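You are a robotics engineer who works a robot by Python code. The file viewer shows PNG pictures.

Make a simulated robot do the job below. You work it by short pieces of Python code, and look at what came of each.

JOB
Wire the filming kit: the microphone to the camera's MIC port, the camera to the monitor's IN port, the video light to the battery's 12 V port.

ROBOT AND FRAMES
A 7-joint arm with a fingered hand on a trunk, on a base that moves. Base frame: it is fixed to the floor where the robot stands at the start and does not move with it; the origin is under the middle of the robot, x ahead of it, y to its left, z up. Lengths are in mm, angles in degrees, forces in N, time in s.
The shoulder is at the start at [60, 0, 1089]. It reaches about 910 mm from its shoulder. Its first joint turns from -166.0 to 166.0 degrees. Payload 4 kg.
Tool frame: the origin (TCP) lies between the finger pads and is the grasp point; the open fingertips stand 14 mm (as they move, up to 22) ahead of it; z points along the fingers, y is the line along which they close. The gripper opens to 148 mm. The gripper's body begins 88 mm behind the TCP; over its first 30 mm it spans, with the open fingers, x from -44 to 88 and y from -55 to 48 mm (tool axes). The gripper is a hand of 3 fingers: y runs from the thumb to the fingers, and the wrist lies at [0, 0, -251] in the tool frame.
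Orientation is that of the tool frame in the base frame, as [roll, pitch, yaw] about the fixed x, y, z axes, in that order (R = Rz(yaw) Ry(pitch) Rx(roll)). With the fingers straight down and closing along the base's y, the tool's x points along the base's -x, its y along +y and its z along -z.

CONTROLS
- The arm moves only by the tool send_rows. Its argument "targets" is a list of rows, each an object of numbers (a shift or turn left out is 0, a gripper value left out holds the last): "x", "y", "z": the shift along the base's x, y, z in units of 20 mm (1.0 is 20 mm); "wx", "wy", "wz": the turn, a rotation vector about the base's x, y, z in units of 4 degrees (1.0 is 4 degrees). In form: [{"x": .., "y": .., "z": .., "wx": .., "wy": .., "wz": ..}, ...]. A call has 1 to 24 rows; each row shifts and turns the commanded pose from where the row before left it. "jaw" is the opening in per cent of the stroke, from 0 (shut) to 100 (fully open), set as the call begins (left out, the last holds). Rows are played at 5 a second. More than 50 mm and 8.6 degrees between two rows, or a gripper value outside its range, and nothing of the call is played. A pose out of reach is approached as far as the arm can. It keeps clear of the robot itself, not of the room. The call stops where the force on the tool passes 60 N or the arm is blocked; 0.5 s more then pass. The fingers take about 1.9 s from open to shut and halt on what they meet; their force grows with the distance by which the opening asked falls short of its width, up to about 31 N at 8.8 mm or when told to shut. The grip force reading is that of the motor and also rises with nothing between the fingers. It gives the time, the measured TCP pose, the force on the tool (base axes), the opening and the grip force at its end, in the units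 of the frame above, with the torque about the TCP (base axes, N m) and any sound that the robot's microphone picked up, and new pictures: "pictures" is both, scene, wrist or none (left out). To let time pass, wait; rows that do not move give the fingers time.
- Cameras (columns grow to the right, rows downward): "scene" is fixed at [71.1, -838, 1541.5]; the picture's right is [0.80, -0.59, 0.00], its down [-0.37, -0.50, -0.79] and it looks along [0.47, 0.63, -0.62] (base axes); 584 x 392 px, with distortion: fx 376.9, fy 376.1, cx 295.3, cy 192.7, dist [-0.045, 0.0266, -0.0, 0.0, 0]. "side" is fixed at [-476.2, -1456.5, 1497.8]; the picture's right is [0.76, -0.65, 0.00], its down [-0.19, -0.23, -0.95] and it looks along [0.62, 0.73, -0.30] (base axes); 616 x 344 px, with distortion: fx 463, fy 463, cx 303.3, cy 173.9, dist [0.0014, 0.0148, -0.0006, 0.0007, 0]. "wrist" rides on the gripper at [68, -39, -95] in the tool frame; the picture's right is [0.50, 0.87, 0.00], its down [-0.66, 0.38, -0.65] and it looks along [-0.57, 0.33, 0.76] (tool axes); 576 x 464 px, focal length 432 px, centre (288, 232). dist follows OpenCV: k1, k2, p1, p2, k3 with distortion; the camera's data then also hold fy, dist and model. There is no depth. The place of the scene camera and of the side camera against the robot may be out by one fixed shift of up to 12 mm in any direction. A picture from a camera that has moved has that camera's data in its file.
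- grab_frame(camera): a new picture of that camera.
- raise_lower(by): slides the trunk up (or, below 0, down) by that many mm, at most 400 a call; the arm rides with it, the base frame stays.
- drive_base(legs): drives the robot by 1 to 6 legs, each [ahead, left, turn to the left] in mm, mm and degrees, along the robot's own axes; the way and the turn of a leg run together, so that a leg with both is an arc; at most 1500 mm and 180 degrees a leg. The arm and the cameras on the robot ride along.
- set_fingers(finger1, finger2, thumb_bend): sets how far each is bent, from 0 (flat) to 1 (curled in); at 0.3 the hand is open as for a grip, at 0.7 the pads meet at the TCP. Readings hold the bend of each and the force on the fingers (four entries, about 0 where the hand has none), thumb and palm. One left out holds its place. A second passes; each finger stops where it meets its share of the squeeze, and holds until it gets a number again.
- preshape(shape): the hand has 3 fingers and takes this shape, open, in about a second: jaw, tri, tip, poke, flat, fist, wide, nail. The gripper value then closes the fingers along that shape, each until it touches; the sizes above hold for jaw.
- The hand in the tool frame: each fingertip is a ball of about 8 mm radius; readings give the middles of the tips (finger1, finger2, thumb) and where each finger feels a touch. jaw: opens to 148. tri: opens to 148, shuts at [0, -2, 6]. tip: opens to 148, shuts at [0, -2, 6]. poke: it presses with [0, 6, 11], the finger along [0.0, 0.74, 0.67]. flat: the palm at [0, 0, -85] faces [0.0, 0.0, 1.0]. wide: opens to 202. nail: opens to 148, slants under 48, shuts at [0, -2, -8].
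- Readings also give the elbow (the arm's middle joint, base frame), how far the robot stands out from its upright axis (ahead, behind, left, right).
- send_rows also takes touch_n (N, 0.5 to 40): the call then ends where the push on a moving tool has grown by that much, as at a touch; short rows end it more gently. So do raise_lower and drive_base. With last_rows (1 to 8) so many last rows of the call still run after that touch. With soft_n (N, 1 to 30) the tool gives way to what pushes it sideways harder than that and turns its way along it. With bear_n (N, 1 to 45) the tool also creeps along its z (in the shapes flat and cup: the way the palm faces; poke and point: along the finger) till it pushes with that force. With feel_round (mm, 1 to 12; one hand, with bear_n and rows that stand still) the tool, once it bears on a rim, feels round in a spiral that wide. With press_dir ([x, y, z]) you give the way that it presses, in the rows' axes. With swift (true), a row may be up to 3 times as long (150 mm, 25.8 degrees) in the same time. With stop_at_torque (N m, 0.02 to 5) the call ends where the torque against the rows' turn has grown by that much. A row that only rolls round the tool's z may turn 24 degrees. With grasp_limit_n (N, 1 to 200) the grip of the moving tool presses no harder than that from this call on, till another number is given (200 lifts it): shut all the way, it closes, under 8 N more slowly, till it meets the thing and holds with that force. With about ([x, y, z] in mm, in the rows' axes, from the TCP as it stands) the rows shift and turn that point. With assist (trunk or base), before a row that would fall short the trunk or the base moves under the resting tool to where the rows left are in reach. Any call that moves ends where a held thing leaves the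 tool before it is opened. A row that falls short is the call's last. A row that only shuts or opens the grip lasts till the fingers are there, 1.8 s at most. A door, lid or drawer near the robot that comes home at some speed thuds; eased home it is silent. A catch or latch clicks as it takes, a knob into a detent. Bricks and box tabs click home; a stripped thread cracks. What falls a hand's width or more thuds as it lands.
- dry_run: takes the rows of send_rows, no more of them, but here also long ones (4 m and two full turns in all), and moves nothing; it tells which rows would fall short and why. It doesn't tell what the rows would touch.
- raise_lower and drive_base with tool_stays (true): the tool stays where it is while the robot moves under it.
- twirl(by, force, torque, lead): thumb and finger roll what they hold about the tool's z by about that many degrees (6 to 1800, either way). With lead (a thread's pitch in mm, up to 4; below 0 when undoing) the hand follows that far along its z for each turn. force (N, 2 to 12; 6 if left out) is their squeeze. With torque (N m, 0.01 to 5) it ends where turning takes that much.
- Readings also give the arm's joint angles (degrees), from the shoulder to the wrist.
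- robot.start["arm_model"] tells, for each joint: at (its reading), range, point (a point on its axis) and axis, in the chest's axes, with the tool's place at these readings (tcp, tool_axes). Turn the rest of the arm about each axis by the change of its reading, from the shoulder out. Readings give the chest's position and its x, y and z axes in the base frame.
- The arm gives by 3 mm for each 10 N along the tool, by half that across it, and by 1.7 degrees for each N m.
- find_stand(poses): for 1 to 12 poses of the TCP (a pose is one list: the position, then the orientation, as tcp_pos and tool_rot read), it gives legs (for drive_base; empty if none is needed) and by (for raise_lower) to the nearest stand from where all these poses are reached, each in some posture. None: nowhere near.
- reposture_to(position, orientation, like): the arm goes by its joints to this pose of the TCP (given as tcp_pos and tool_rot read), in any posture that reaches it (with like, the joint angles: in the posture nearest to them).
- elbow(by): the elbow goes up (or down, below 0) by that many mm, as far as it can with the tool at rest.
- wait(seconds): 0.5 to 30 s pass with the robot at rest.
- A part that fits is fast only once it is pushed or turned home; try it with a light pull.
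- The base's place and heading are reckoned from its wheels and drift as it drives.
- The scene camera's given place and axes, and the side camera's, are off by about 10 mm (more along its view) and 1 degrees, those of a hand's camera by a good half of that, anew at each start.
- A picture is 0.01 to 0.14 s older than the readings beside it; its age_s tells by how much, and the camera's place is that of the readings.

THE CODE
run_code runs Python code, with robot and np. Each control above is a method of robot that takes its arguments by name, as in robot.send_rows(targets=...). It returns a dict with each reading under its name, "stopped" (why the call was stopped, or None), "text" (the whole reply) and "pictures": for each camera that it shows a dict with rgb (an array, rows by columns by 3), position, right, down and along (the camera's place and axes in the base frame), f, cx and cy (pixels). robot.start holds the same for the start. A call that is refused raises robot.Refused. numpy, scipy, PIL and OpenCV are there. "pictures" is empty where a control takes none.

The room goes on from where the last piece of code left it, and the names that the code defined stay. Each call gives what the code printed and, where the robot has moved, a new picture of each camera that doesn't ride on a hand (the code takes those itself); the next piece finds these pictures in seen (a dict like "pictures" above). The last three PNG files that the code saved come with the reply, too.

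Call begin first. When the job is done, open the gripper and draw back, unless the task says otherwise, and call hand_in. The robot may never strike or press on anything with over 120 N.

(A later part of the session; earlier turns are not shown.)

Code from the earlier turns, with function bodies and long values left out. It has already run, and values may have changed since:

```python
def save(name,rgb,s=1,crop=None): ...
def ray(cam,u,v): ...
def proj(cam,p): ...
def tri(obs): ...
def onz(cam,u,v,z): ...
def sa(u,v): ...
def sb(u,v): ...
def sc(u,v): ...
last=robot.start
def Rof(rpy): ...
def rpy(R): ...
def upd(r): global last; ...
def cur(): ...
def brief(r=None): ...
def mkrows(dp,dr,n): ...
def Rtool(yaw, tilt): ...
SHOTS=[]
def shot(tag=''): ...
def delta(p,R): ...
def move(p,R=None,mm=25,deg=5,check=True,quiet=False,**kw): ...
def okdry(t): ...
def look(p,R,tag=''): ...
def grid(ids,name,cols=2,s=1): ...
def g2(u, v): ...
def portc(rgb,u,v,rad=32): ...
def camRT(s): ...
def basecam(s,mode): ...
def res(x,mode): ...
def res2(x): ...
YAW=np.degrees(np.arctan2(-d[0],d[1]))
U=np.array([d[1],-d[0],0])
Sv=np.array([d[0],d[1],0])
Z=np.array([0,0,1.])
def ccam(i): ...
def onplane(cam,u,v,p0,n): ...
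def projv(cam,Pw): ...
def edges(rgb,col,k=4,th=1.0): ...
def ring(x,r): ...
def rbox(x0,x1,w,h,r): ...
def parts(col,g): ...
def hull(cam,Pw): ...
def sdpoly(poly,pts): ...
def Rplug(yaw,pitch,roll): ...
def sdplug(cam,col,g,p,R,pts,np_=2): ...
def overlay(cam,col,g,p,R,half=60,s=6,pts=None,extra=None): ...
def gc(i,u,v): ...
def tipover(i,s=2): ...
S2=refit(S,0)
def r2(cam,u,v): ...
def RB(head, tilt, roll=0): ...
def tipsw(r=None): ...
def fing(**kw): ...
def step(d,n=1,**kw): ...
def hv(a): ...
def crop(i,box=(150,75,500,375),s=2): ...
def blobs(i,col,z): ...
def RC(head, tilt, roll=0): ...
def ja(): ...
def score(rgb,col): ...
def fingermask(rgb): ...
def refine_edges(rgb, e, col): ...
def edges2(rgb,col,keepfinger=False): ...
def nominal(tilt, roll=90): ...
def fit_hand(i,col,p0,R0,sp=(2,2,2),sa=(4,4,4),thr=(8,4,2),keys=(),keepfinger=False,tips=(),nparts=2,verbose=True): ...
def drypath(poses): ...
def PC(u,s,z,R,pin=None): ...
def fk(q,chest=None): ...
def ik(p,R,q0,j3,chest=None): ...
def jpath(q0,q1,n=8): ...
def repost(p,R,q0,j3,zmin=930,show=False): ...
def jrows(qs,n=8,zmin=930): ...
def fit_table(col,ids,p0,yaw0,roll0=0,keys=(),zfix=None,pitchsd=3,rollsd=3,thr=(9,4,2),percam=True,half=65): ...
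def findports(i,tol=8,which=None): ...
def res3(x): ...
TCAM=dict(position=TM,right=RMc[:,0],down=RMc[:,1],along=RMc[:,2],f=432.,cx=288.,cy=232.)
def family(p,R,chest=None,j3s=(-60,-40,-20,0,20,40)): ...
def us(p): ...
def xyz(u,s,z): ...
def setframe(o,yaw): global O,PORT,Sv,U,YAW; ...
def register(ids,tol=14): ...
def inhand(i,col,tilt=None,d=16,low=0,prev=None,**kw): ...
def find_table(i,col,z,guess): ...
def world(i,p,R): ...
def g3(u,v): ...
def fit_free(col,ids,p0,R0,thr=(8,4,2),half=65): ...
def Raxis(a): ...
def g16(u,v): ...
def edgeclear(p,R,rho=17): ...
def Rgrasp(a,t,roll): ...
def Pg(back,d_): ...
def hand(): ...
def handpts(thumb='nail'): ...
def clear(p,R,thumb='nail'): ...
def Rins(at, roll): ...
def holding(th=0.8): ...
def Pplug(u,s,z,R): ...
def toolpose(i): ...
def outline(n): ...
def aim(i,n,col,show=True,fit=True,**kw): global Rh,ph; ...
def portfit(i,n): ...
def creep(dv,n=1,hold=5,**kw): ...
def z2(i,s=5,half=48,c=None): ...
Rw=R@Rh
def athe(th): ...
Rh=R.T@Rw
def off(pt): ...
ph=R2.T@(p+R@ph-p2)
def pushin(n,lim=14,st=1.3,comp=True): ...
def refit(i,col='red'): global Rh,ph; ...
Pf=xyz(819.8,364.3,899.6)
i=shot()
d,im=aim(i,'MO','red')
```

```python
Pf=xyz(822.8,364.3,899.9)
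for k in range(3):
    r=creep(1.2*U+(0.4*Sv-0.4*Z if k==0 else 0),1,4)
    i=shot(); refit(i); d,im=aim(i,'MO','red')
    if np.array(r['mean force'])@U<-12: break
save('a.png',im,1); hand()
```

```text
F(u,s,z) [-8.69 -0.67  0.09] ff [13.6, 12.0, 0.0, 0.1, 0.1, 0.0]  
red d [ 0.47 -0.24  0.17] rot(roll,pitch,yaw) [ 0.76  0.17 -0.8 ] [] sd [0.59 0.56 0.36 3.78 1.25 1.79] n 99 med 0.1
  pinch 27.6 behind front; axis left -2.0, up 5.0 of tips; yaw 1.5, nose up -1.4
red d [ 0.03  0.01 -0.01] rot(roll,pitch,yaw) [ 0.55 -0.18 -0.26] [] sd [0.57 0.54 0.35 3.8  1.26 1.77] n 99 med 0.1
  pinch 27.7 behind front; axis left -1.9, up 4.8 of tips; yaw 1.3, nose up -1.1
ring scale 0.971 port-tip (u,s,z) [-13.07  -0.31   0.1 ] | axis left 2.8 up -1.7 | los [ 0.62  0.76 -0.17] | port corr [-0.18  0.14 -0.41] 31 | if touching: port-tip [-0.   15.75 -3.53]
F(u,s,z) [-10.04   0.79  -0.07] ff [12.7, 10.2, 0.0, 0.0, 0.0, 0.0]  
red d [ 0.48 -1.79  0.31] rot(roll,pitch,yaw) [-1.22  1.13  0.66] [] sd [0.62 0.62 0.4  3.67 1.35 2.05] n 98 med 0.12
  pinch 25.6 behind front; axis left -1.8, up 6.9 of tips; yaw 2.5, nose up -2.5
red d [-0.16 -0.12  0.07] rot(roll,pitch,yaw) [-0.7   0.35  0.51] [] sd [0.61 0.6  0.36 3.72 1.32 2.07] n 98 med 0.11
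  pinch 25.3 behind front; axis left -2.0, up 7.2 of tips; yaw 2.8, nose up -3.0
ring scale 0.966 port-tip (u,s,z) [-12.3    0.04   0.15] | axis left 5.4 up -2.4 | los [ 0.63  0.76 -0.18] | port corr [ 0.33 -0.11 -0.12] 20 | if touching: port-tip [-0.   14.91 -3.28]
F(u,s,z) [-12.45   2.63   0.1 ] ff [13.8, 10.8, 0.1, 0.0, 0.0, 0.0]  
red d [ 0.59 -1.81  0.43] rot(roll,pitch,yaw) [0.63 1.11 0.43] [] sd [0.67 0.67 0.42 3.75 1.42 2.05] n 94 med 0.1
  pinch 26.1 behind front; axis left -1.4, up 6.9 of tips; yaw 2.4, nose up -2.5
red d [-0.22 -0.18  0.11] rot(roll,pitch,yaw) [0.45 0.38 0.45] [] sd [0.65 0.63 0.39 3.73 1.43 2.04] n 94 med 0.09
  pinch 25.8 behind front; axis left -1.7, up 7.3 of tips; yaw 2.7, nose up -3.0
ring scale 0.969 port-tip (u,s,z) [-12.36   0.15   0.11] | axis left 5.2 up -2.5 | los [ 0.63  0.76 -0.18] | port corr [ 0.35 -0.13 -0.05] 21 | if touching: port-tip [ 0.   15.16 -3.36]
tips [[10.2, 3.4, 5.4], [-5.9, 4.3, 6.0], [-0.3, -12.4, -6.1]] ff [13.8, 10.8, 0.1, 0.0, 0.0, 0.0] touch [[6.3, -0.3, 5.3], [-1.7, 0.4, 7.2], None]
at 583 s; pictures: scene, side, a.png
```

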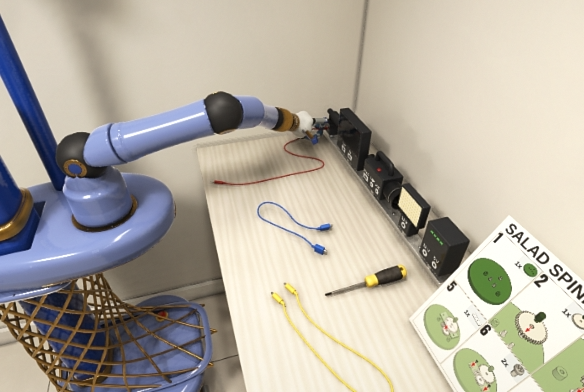

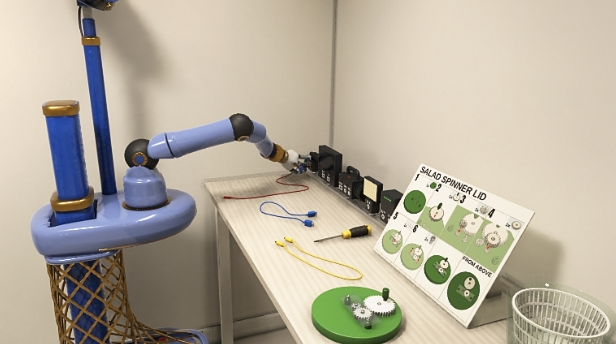

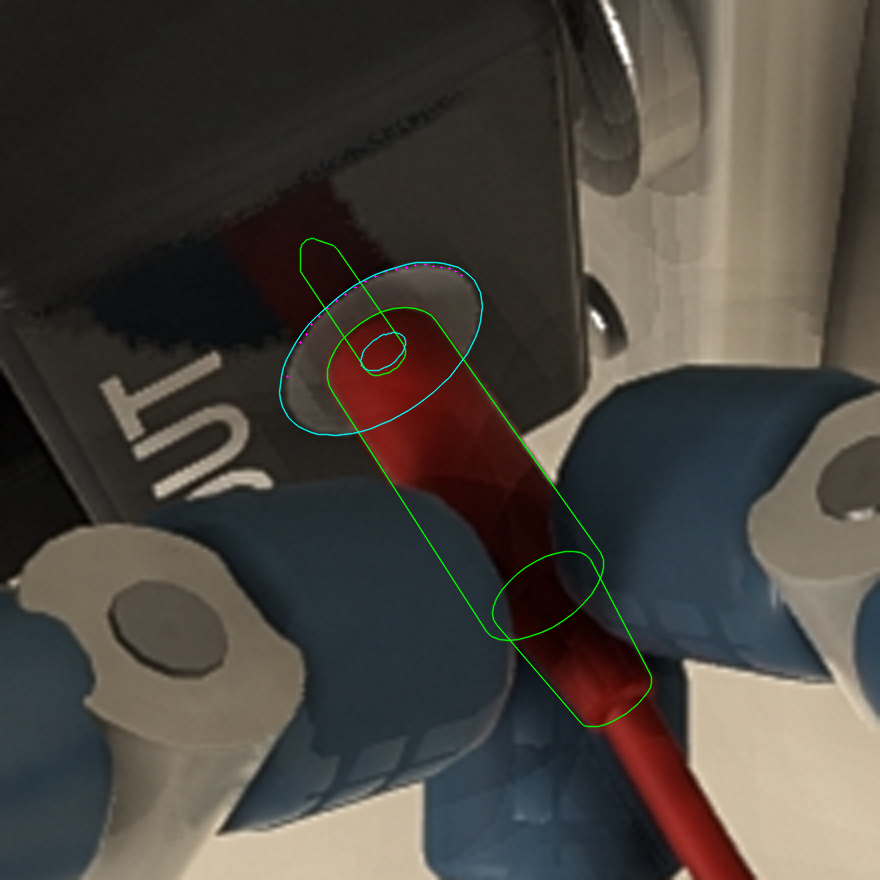

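```python
for k in range(6):
    r=creep(-1.2*U,1,3)
    if np.array(r['mean force'])@U>0.5: break
i=shot(); refit(i); d,im=aim(i,'MO','red')
fing(finger1=0.63,finger2=0.63); creep(np.zeros(3),1,2)
i=shot(); refit(i); d,im=aim(i,'MO','red'); save('a.png',im,1)
print(TCAM)
```

```text
F(u,s,z) [-11.11   2.68   0.08] ff [12.7, 10.4, 0.1, 0.0, 0.1, 0.0]  
F(u,s,z) [-9.56  2.23  0.2 ] ff [12.2, 9.4, 0.0, 0.0, 0.0, 0.1]  
F(u,s,z) [-8.31  3.21  0.17] ff [11.4, 9.8, 0.1, 0.0, 0.0, 0.1]  
F(u,s,z) [-6.14  3.1  -0.33] ff [10.8, 8.8, 0.0, 0.0, 0.0, 0.1]  
F(u,s,z) [-4.42  3.18  0.14] ff [9.3, 7.5, 0.1, 0.0, 0.0, 0.0]  
F(u,s,z) [-1.97  3.26 -0.13] ff [8.7, 7.3, 0.1, 0.0, 0.1, 0.0]  
red d [ 0.46 -0.79  1.21] rot(roll,pitch,yaw) [-0.14  2.45 -0.19] [] sd [0.71 0.71 0.42 3.72 1.33 2.12] n 94 med 0.13
  pinch 27.0 behind front; axis left 0.5, up 6.2 of tips; yaw 1.4, nose up -3.6
red d [-0.23 -0.17  0.09] rot(roll,pitch,yaw) [0.24 0.44 0.57] [] sd [0.7  0.69 0.38 3.72 1.32 2.12] n 94 med 0.13
  pinch 26.7 behind front; axis left 0.2, up 6.6 of tips; yaw 1.8, nose up -4.2
ring scale 0.973 port-tip (u,s,z) [-12.71  -0.14   0.36] | axis left 5.1 up -3.9 | los [ 0.63  0.76 -0.17] | port corr [ 0.47 -0.19  0.27] 31 | if touching: port-tip [ 0.   15.   -2.98]
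bend [0.63, 0.63, 0.6] tips [[18.7, 10.2, 5.9], [-17.8, 11.7, 5.9], [-0.3, -12.4, -6.1]] ff [0.1, 0.0, 0.1, 0.0, 0.1, 0.0] g 0.0 F [0.8, 0.7, -1.1] None
F(u,s,z) [-0.18  0.15 -0.02] ff [0.1, 0.1, 0.0, 0.0, 0.1, 0.0]  
red d [ 1.69 -0.57  0.36] rot(roll,pitch,yaw) [ 0.39 -0.06  0.15] [] sd [0.49 0.43 0.28 3.69 0.87 1.29] n 150 med 0.15
  pinch 31.9 behind front; axis left -1.9, up 8.5 of tips; yaw 2.4, nose up -1.6
red d [-0. -0.  0.] rot(roll,pitch,yaw) [ 0.21 -0.01 -0.02] [] sd [0.48 0.42 0.28 3.67 0.87 1.28] n 150 med 0.15
  pinch 31.9 behind front; axis left -1.9, up 8.5 of tips; yaw 2.3, nose up -1.5
ring scale 0.969 port-tip (u,s,z) [-13.3   -0.85   0.24] | axis left 3.8 up -1.2 | los [ 0.62  0.76 -0.18] | port corr [ 0.68 -0.41 -0.24] 41 | if touching: port-tip [ 0.   15.34 -3.53]
{'position': array([ 70.56, -40.56, -90.78]), 'right': array([ 0.5 ,  0.87, -0.  ]), 'down': array([-0.66,  0.38, -0.65]), 'along': array([-0.56,  0.33,  0.76]), 'f': 432.0, 'cx': 288.0, 'cy': 232.0}
at 590 s; pictures: scene, side, a.png
```

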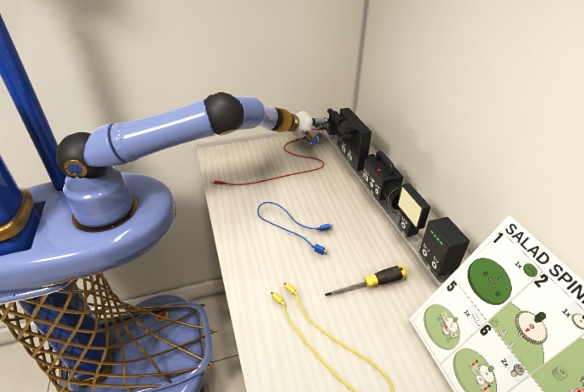

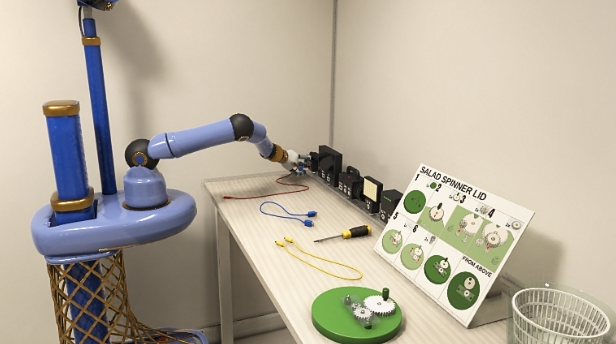

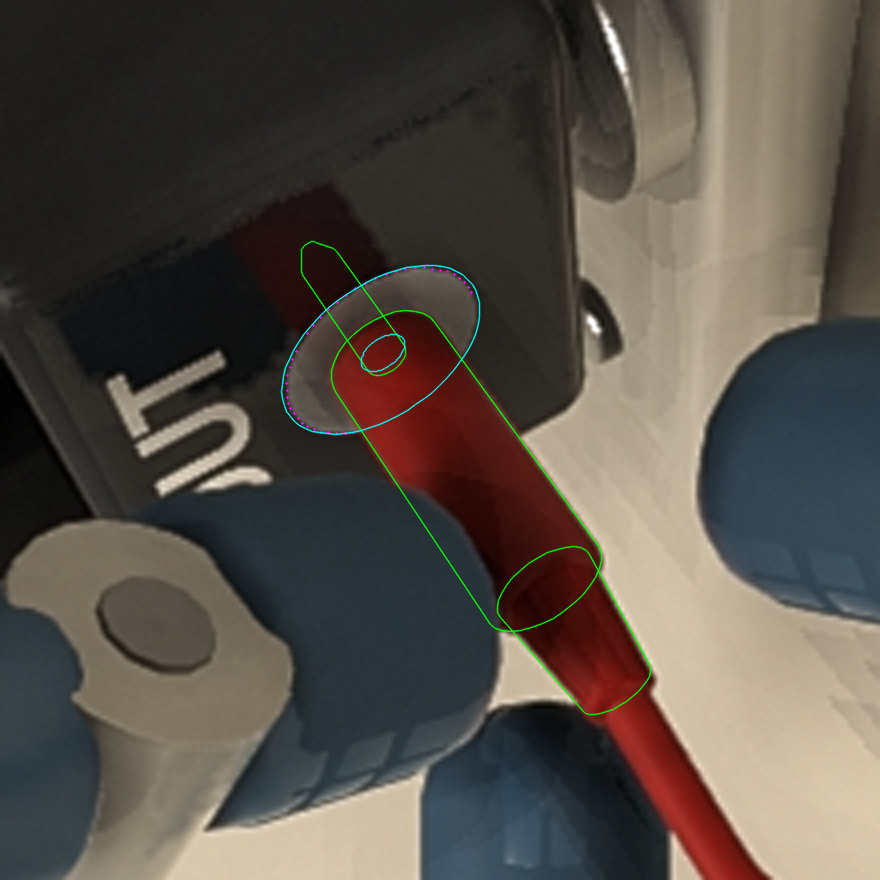

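```python
p,R=cur(); Pf=p+R@ph; Rw=R@Rh; print(us(Pf))
pinT=np.array([0.3,3.6,6.8])
b,o=off(pinT); print(b,o)
dv=R@(-o+Rh[:,0]*(b-30)); step(dv,1); creep(np.zeros(3),1,2)
i=shot(); refit(i); b,o=off(pinT); print(b,o)
if np.linalg.norm(o)>0.8:
    p,R=cur(); step(-R@o,1)
fing(finger1=0.68,finger2=0.68); fing(finger1=0.705,finger2=0.705); creep(np.zeros(3),1,3); hand()
i=shot(); refit(i); d,im=aim(i,'MO','red')
r=pushin(5,lim=11.5); hand()
i=shot(); refit(i); d,im=aim(i,'MO','red'); save('a.png',im,1)
```

```text
[824.54 363.75 900.01]
27.179521113294015 [-1.23  2.78  1.77]
t 590.3 p [864.7, 81.0, 906.0] rot [-127.0, 39.8, -109.2] F [0.5, -1.0, 0.3] T [0.0, 0.01, 0.01] w 17.2 g 0.0 stop None
F(u,s,z) [ 0.18  0.17 -0.01] ff [0.0, 0.0, 0.0, 0.0, 0.1, 0.1]  
red d [ 0.5   0.44 -0.16] rot(roll,pitch,yaw) [0.45 0.39 0.42] [] sd [0.52 0.45 0.31 3.69 0.88 1.25] n 150 med 0.14
  pinch 34.7 behind front; axis left -1.0, up 5.8 of tips; yaw 2.6, nose up -2.1
29.993494891461534 [-0.33  0.46  0.28]
bend [0.68, 0.68, 0.6] tips [[10.6, 6.0, 5.6], [-9.8, 5.3, 6.0], [-0.3, -12.4, -6.1]] ff [0.2, 0.9, 0.1, 0.0, 0.0, 0.1] g 0.2 F [0.0, 0.1, -0.5] None
bend [0.67, 0.68, 0.6] tips [[8.8, 6.2, 8.5], [-8.8, 5.3, 7.8], [-0.3, -12.4, -6.1]] ff [6.1, 6.1, 0.1, 0.1, 0.0, 0.0] g 6.2 F [-2.4, 1.3, 0.7] None
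F(u,s,z) [-2.53  0.27  0.5 ] ff [6.1, 6.0, 0.0, 0.0, 0.0, 0.0]  
tips [[8.8, 6.2, 8.5], [-8.8, 5.3, 7.8], [-0.3, -12.4, -6.1]] ff [6.1, 6.0, 0.0, 0.0, 0.0, 0.0] touch [[3.4, 4.6, 8.9], [-3.1, 4.8, 8.4], None]
red d [-0.06 -0.17 -0.11] rot(roll,pitch,yaw) [ 0.47 -1.08  0.67] [] sd [0.24 0.31 0.23 3.56 0.69 0.89] n 123 med 0.16
  pinch 30.9 behind front; axis left -1.2, up 2.0 of tips; yaw 3.5, nose up -0.9
red d [-0.02 -0.02  0.02] rot(roll,pitch,yaw) [ 0.31 -0.01 -0.  ] [] sd [0.56 0.49 0.35 3.69 1.04 1.38] n 123 med 0.16
  pinch 30.9 behind front; axis left -1.2, up 2.0 of tips; yaw 3.5, nose up -0.9
ring scale 0.973 port-tip (u,s,z) [-13.57  -0.99   0.03] | axis left 4.1 up 0.0 | los [ 0.63  0.76 -0.18] | port corr [ 0.6  -0.19  0.64] 37 | if touching: port-tip [-0.   15.32 -3.91]
F(u,s,z) [-4.04 -0.4   0.4 ] ff [6.5, 6.2, 0.1, 0.0, 0.0, 0.0]  
F(u,s,z) [-5.7   0.04  0.34] ff [6.6, 6.5, 0.0, 0.1, 0.0, 0.0]  
F(u,s,z) [-6.6  -0.47  0.53] ff [7.0, 6.3, 0.0, 0.1, 0.0, 0.0]  
F(u,s,z) [-8.11 -0.85  0.4 ] ff [7.7, 7.1, 0.0, 0.0, 0.0, 0.1]  
F(u,s,z) [-10.36  -0.82   0.29] ff [8.5, 7.9, 0.0, 0.1, 0.0, 0.0]  
tips [[9.0, 8.4, 7.6], [-8.3, 8.5, 6.7], [-0.3, -12.4, -6.1]] ff [8.5, 7.9, 0.0, 0.1, 0.0, 0.0] touch [[3.8, 5.6, 8.9], [-3.3, 7.2, 8.3], None]
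red d [ 0.09  1.11 -0.48] rot(roll,pitch,yaw) [-0.   -2.45 -0.46] [] sd [0.52 0.5  0.35 3.72 0.99 1.42] n 136 med 0.16
  pinch 30.4 behind front; axis left -1.5, up 2.5 of tips; yaw 2.9, nose up 1.1
red d [ 0.15  0.1  -0.07] rot(roll,pitch,yaw) [-0.3  -0.38 -0.55] [] sd [0.49 0.5  0.37 3.72 1.04 1.47] n 136 med 0.14
  pinch 30.6 behind front; axis left -1.2, up 2.1 of tips; yaw 2.5, nose up 1.6
ring scale 0.972 port-tip (u,s,z) [-13.94  -1.21   0.  ] | axis left 2.0 up 1.1 | los [ 0.62  0.76 -0.19] | port corr [-0.11  0.17 -0.01] 33 | if touching: port-tip [ 0.   16.04 -4.28]
at 600 s; pictures: scene, side, a.png
```

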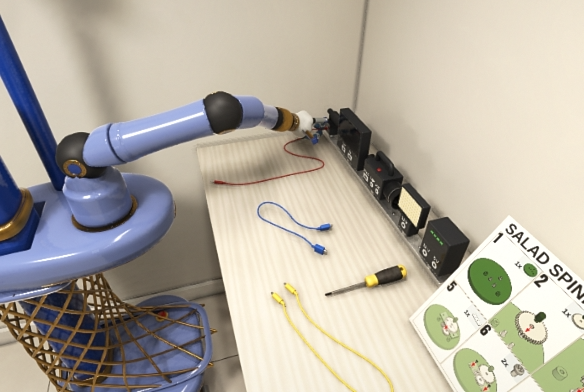

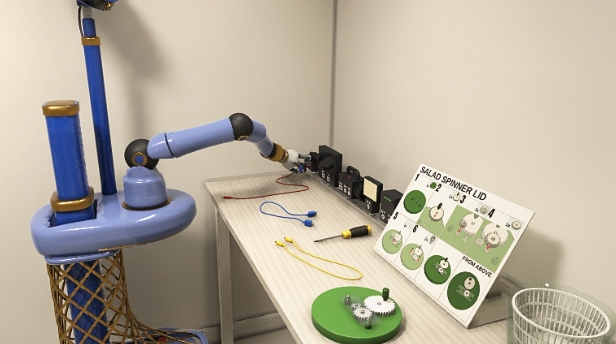

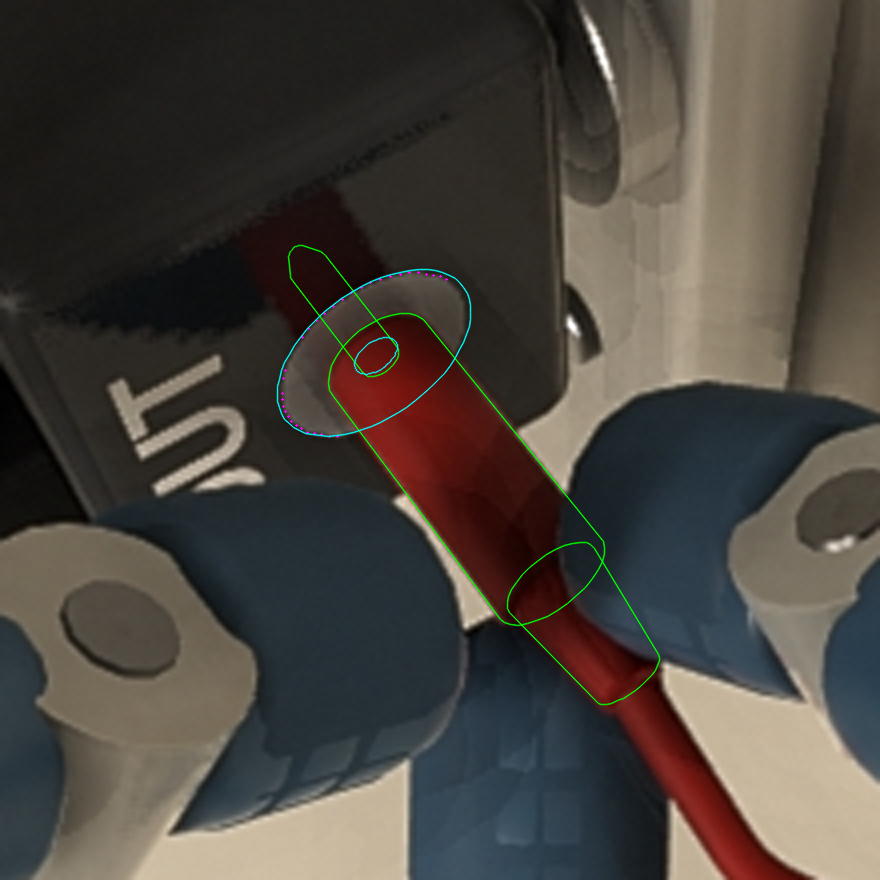

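```python
for k in range(8):
    r=creep(-1.4*U,1,2)
    if np.array(r.get('mean force',r['ft_force']))@U>0.9: break
fing(finger1=0.62,finger2=0.62)
i=shot(); refit(i); d,im=aim(i,'MO','red')
p,R=cur(); nth=R@np.array([0,-0.8,-0.6])
move(p+nth*25-U*10,mm=8); 
p,R=cur(); move(p+Z*40-U*50-Sv*10,mm=15); ja()
i=shot(); save('a.png',SHOTS[i]['cam']['rgb'],2)
```

```text
F(u,s,z) [-7.72 -0.21  0.18] ff [7.9, 7.7, 0.0, 0.0, 0.0, 0.1]  
F(u,s,z) [-4.9  -0.16  0.67] ff [6.7, 6.9, 0.0, 0.1, 0.0, 0.1]  
F(u,s,z) [-2.68 -0.05  0.52] ff [6.1, 6.2, 0.0, 0.1, 0.1, 0.1]  
F(u,s,z) [-0.78  0.58 -0.24] ff [5.6, 6.2, 0.1, 0.0, 0.0, 0.1]  
F(u,s,z) [0.3  0.92 0.09] ff [3.8, 4.8, 0.0, 0.1, 0.0, 0.0]  
F(u,s,z) [0.38 0.29 0.21] ff [7.2, 7.3, 0.0, 0.1, 0.0, 0.0]  
F(u,s,z) [4.52 1.48 0.  ] ff [5.7, 5.5, 0.1, 0.0, 0.0, 0.0]  
bend [0.62, 0.62, 0.6] tips [[20.6, 12.0, 5.7], [-21.1, 10.8, 6.0], [-0.3, -12.4, -6.1]] ff [0.0, 0.0, 0.1, 0.0, 0.0, 0.1] g 0.0 F [0.0, 0.1, 0.1] None
red d [-0.94  0.65  0.16] rot(roll,pitch,yaw) [0.14 0.28 0.68] [] sd [0.54 0.47 0.32 3.67 0.87 1.24] n 154 med 0.17
  pinch 38.5 behind front; axis left -1.7, up 6.8 of tips; yaw 3.0, nose up -2.1
red d [-0.04 -0.02  0.01] rot(roll,pitch,yaw) [0.23 0.11 0.17] [] sd [0.54 0.46 0.31 3.66 0.87 1.23] n 153 med 0.18
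  pinch 38.4 behind front; axis left -1.8, up 6.9 of tips; yaw 3.1, nose up -2.3
ring scale 0.964 port-tip (u,s,z) [-13.6   -1.52   0.44] | axis left 4.7 up -1.4 | los [ 0.64  0.75 -0.18] | port corr [ 0.32 -0.05  0.12] 42 | if touching: port-tip [-0.   14.39 -3.47]
t 607.5 p [844.4, 69.9, 924.9] rot [-127.0, 39.7, -109.3] F [0.0, 0.7, 0.1] T [-0.01, -0.02, 0.01] w 18.5 g 0.0 stop None
t 609.0 p [796.8, 77.8, 964.6] rot [-127.0, 39.7, -109.3] F [0.7, 0.7, -0.3] T [-0.02, 0.0, -0.03] w 18.5 g 0.1 stop None
J [24.6, 62.8, 64.1, 105.0, 30.5, -37.2, 149.9] elbow [ 388.08  -15.68 1226.5 ]
at 609 s; pictures: scene, side, a.png
```

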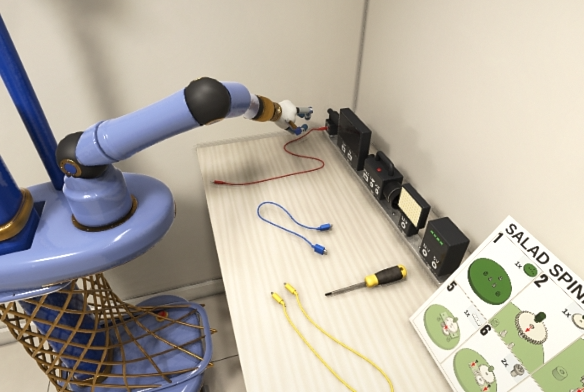

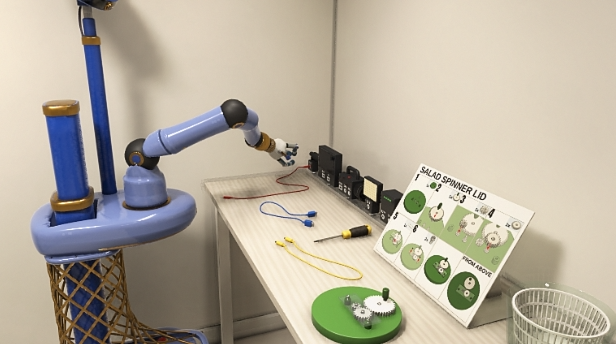

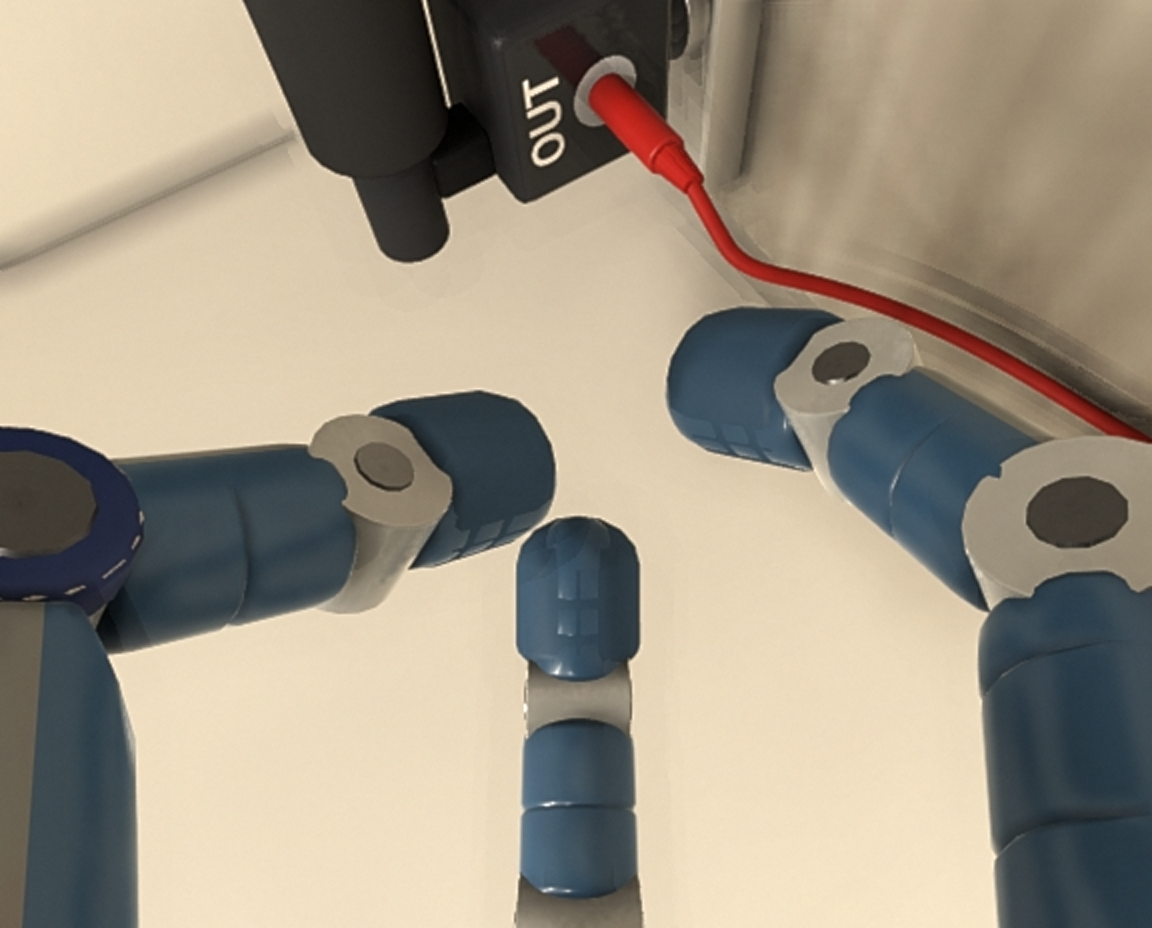

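```python
print(us(onz(S2,217,182,856)))
```

```text
[396.55 207.31 856.1 ]
at 609 s; pictures: none, as the robot has not moved
```

```python
move(xyz(640,320,975),RC(-5,15)); ja()
move(xyz(540,280,950),RC(60,0)); ja()
move(xyz(450,240,930),RC(120,0)); ja()
i1=look(xyz(395,215,900),RC(120,0))
i2=look(xyz(390,210,900),RC(170,0))
grid([i1,i2],'a.png',2,1.6)
```

```text
t 611.8 p [707.8, 94.4, 974.9] rot [-165.0, 0.4, -95.2] F [0.4, -1.1, -0.4] T [0.0, -0.06, -0.01] w 18.2 g 0.1 stop None
J [9.8, 49.8, 58.8, 82.3, 126.1, -60.6, 43.7] elbow [ 364.88   65.7  1288.8 ]
t 615.0 p [600.7, 89.2, 950.9] rot [180.0, -0.4, -29.8] F [-0.6, 0.9, -0.7] T [-0.02, 0.02, 0.01] w 18.2 g 0.2 stop None
J [20.8, 54.0, 72.1, 95.1, 125.8, -72.4, -16.3] elbow [ 368.59   16.12 1278.7 ]
t 617.7 p [502.4, 79.4, 930.4] rot [-179.9, -0.1, 30.2] F [0.6, -0.4, 0.1] T [0.0, 0.01, 0.0] w 18.2 g 0.1 stop None
J [35.8, 57.5, 85.2, 118.6, 117.5, -71.4, -62.3] elbow [ 348.28  -58.95 1268.2 ]
t 618.6 p [443.9, 72.6, 901.5] rot [179.5, 0.1, 29.6] F [0.4, -0.9, 0.0] T [0.01, 0.02, 0.0] w 18.2 g 0.1 stop None
169 [41.3, 56.5, 85.5, 131.8, 113.8, -65.9, -54.5] [58.1, 64.2, 1088.9]
t 621.7 p [436.5, 73.3, 896.1] rot [-180.0, 0.1, 80.0] F [0.3, -0.2, 0.0] T [-0.02, -0.03, 0.02] w 18.2 g 0.1 stop None
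170 [42.7, 63.7, 89.8, 133.3, 109.7, -72.3, -101.5] [58.7, 65.0, 1087.0]
at 622 s; pictures: scene, side, a.png
```

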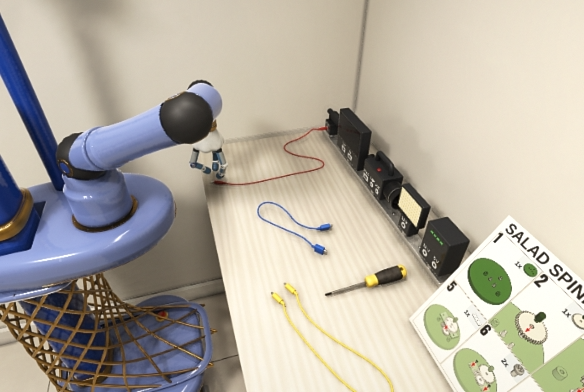

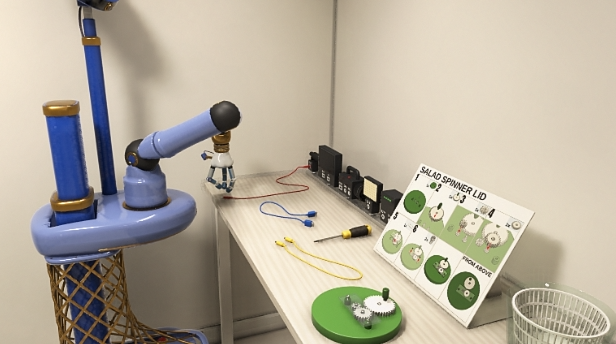

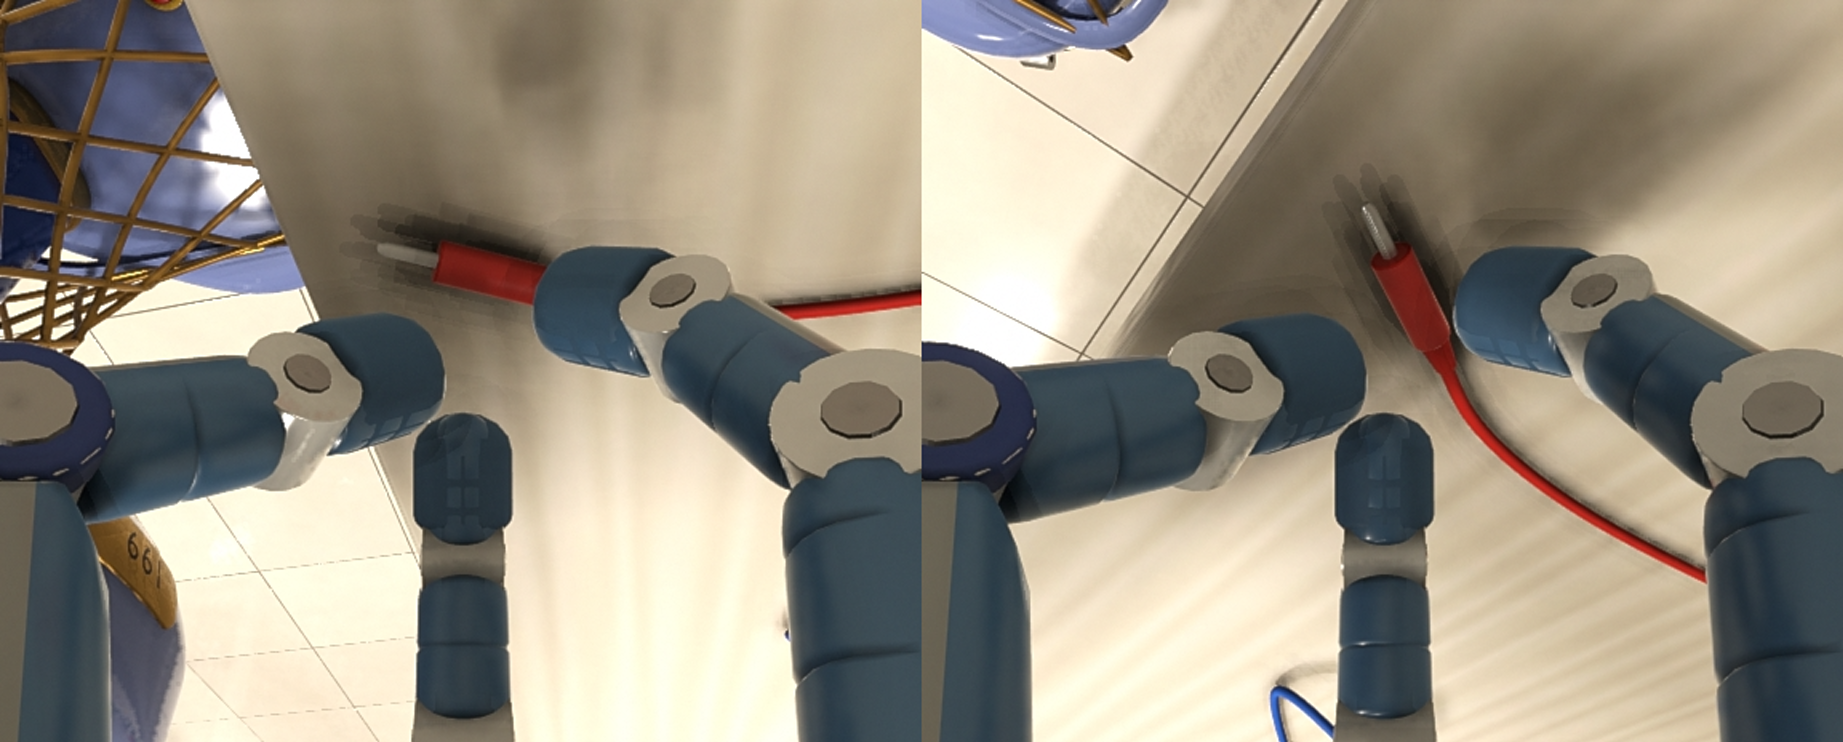

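```python
f0=onz(ccam(i2),*g16(1390,255),855.7); e0=onz(ccam(i2),*g16(1447,375),855)
hd=np.degrees(np.arctan2(*(f0-e0)[[1,0]])); print(us(f0),hd)
x,im=fit_table('red',[i2],f0,hd,zfix=855.7,pitchsd=.3,thr=(12,8,4,2)); pf=x[:3].copy(); hd=x[3]
print([us(onz(ccam(i2),*g16(*q),850.9)) for q in [(1345,10),(1205,205)]],[us(onz(ccam(i1),*g16(*q),850.9)) for q in [(195,20),(288,240)]])
print('cable',[us(onz(ccam(i2),*g16(*q),852.6)) for q in [(1480,440),(1580,515),(1700,578)]])
save('a.png',im[0]); print(hd-YAW-360)
```

```text
[389.22 215.26 855.8 ] 132.44333857701702
red p [437.66  76.44 855.62] us [389.41 215.22 855.72] ypr [133.84  -0.12   0.77] {} med 0.33 n 119
[array([352.82, 247.08, 851.  ]), array([352.3 , 197.63, 851.  ])] [array([357.73, 271.32, 851.  ]), array([357.92, 223.56, 851.  ])]
cable [array([447.86, 183.43, 852.7 ]), array([495.73, 178.71, 852.7 ]), array([554.87, 181.63, 852.7 ])]
-207.20615926475952
at 622 s; pictures: a.png
```

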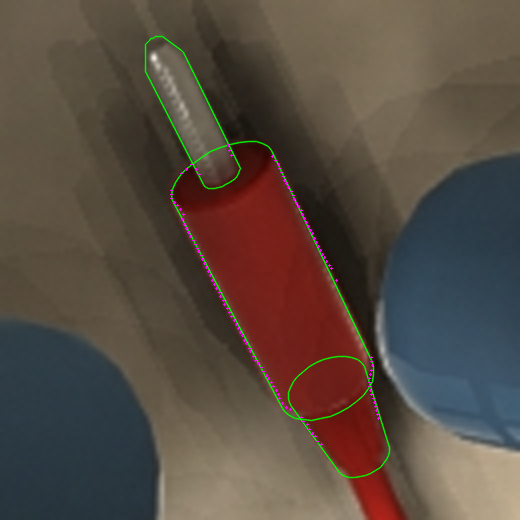

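```python
TILT=12
fing(finger1=0.688,finger2=0.688); upd(robot.wait(seconds=.7)); hand()
pin=np.array([0,5.3,6.0])
R=RC(hd+6,TILT)
move(pf-37*hv(hd+1)+[0,0,18]-R@pin,R,mm=8,touch_n=3); upd(robot.wait(seconds=.5)); i0=shot()
p_,R_,im=inhand(i0,'red',d=37,low=18,sp=(3,3,3)); print(us(world(i0,p_,R_)[0]))
step([0,0,-15],20,touch_n=1.5); upd(robot.wait(seconds=.7)); hand(); print(last['mean force']); i1=shot()
p,R=cur(); print(us(p+R@pin))
save('a.png',np.hstack([crop(i,(150,75,450,350),3) for i in (i0,i1)]))
```

```text
bend [0.68, 0.68, 0.6] tips [[10.3, 5.6, 5.9], [-9.8, 7.2, 5.5], [-0.3, -12.4, -6.1]] ff [0.0, 0.0, 0.1, 0.1, 0.0, 0.0] g 0.2 F [0.8, -0.6, 0.7] None
tips [[10.3, 5.6, 5.9], [-9.8, 7.2, 5.5], [-0.3, -12.4, -6.1]] ff [0.0, 0.0, 0.1, 0.0, 0.0, 0.0] touch None
t 625.7 p [462.1, 52.5, 883.0] rot [-168.0, -0.3, 50.1] F [0.4, 1.4, 0.5] T [0.02, -0.02, 0.01] w 9.1 g 0.1 stop None
red d [-0.09 -1.7  -2.57] rot(roll,pitch,yaw) [-0.67  1.53 -5.78] [] sd [0.09 0.45 0.79 3.87 1.64 0.94] n 183 med 0.12
  pinch 37.4 behind front; axis left 2.1, up -19.6 of tips; yaw -5.8, nose up -1.5
[391.17 213.62 855.68]
t 631.0 p [462.3, 52.0, 866.5] rot [-168.1, -0.4, 50.3] F [-0.1, 1.0, 0.2] T [0.03, -0.02, -0.01] w 9.6 g 0.6 stop stopped in row 20: the force on the tool changed by as much as was asked; the commanded pose now lies on the row's line, as far along as the tool got
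tips [[9.9, 6.3, 5.9], [-9.8, 7.2, 5.5], [-0.3, -12.4, -6.1]] ff [0.1, 0.2, 0.1, 0.1, 0.0, 0.1] touch None
[-0.49, -0.08, 0.31]
[424.42 198.88 859.64]
at 632 s; pictures: scene, side, a.png
```

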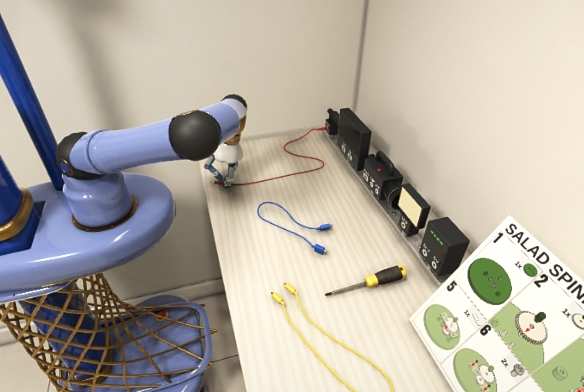

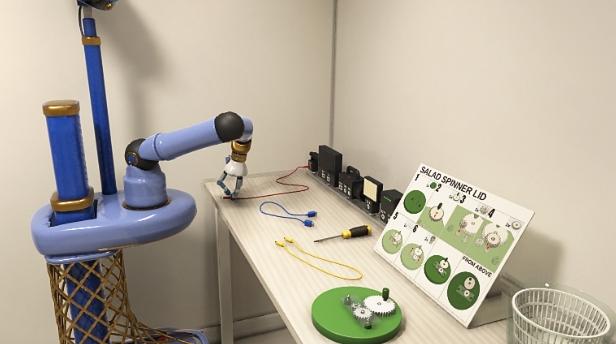

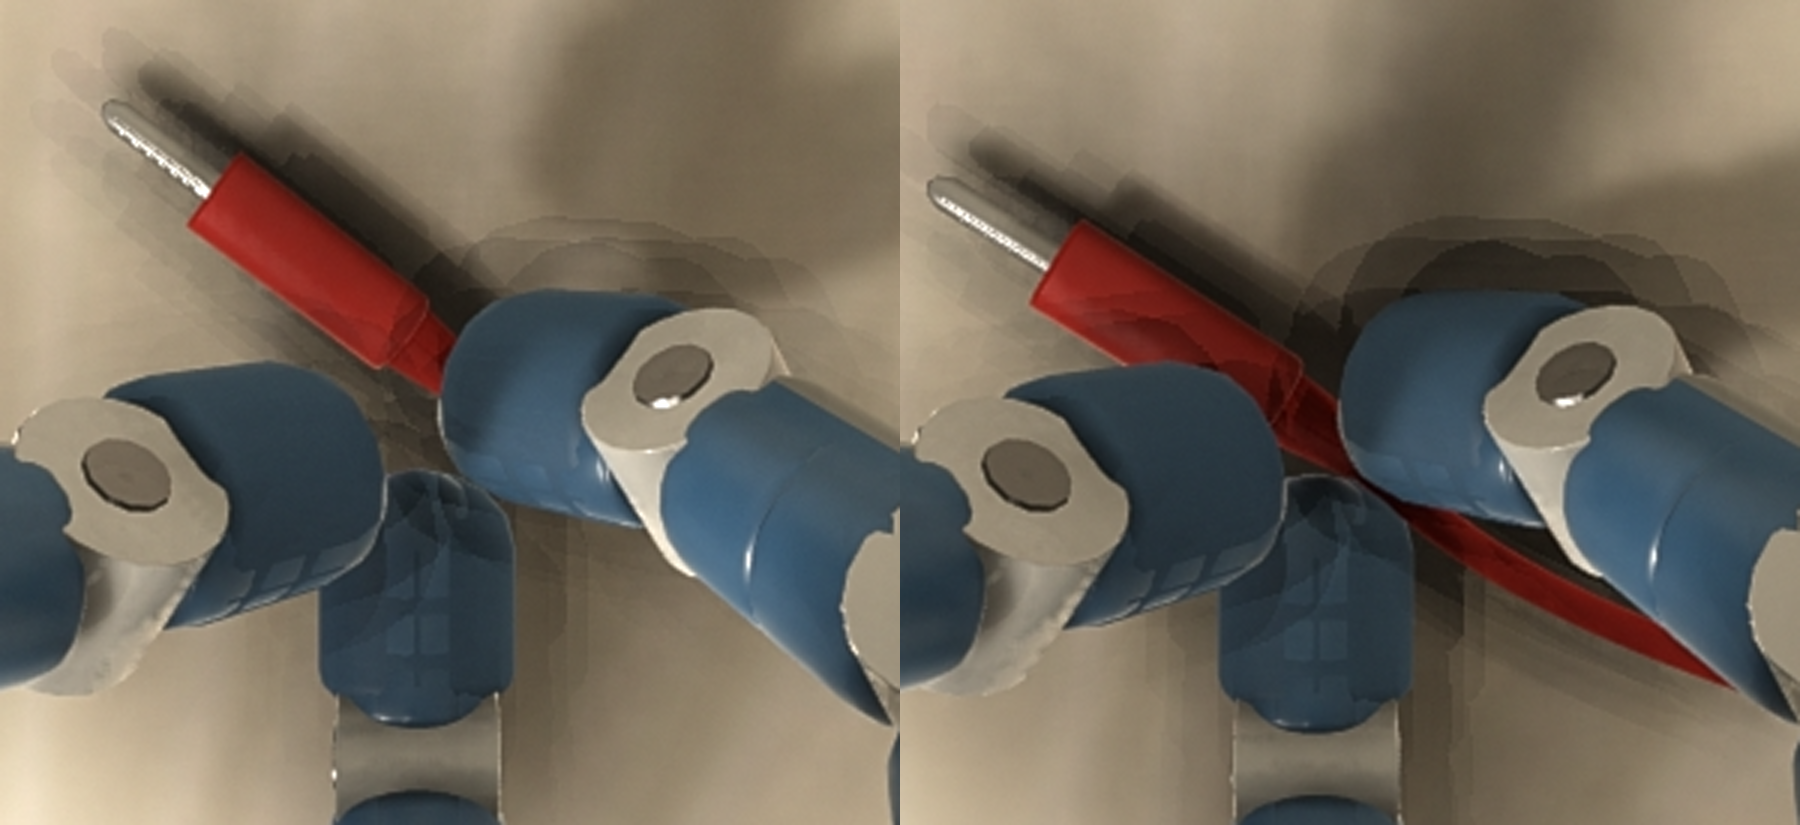

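```python
h=hv(hd); lft=np.cross(Z,h)
step(lft*1.8+[0,0,.4],2)
fing(finger1=0.695,finger2=0.695)
ids=[]
for k in range(2):
    step(hv(hd+4)*12,5); upd(robot.wait(seconds=.5)); hand(); print(last['mean force']); ids.append(shot())
    p_,R_,im=inhand(ids[-1],'red',d=31,low=4,sp=(3,3,3),sa=(4,4,8),thr=(20,10,4,2)); print(us(world(ids[-1],p_,R_)[0]))
save('a.png',np.hstack([crop(i,(150,75,450,350),3) for i in ids]))
```

```text
t 632.4 p [460.8, 51.2, 867.0] rot [-168.1, -0.4, 50.3] F [-0.4, 1.1, -0.6] T [0.02, 0.0, 0.02] w 8.9 g 0.1 stop None
bend [0.69, 0.69, 0.6] tips [[9.4, 5.3, 5.8], [-9.2, 5.1, 5.8], [-0.3, -12.4, -6.1]] ff [0.2, 0.1, 0.0, 0.1, 0.0, 0.0] g 0.1 F [-0.6, 0.9, 0.0] None
t 634.6 p [450.5, 58.0, 866.3] rot [-168.1, -0.4, 50.3] F [-0.1, 0.6, 0.3] T [-0.02, 0.04, 0.01] w 8.3 g 0.4 stop None
tips [[9.4, 5.3, 5.8], [-9.2, 5.1, 5.8], [-0.3, -12.4, -6.1]] ff [0.3, 0.2, 0.1, 0.0, 0.0, 0.1] touch None
[-0.32, 0.49, 0.35]
red d [ 4.89 -0.32 -0.41] rot(roll,pitch,yaw) [0.43 1.08 1.27] [] sd [0.1  0.41 0.63 3.93 1.59 1.03] n 165 med 0.15
  pinch 36.0 behind front; axis left -1.1, up -3.7 of tips; yaw 1.3, nose up -1.1
[377.96 213.59 855.19]
t 636.4 p [441.3, 67.0, 867.7] rot [-168.1, -0.4, 50.3] F [-0.1, -0.4, -0.2] T [0.0, 0.01, 0.02] w 8.2 g 0.0 stop None
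tips [[9.4, 5.3, 5.8], [-9.2, 5.1, 5.8], [-0.3, -12.4, -6.1]] ff [0.2, 0.2, 0.0, 0.1, 0.1, 0.0] touch None
[0.17, 0.17, 0.13]
red d [ 4.61  0.94 -0.06] rot(roll,pitch,yaw) [ 0.02 -0.74  2.69] [] sd [0.11 0.42 0.64 3.97 1.59 1.05] n 157 med 0.1
  pinch 35.6 behind front; axis left -0.7, up -4.5 of tips; yaw 2.7, nose up 0.7
[366.02 217.89 856.92]
at 637 s; pictures: scene, side, a.png
```

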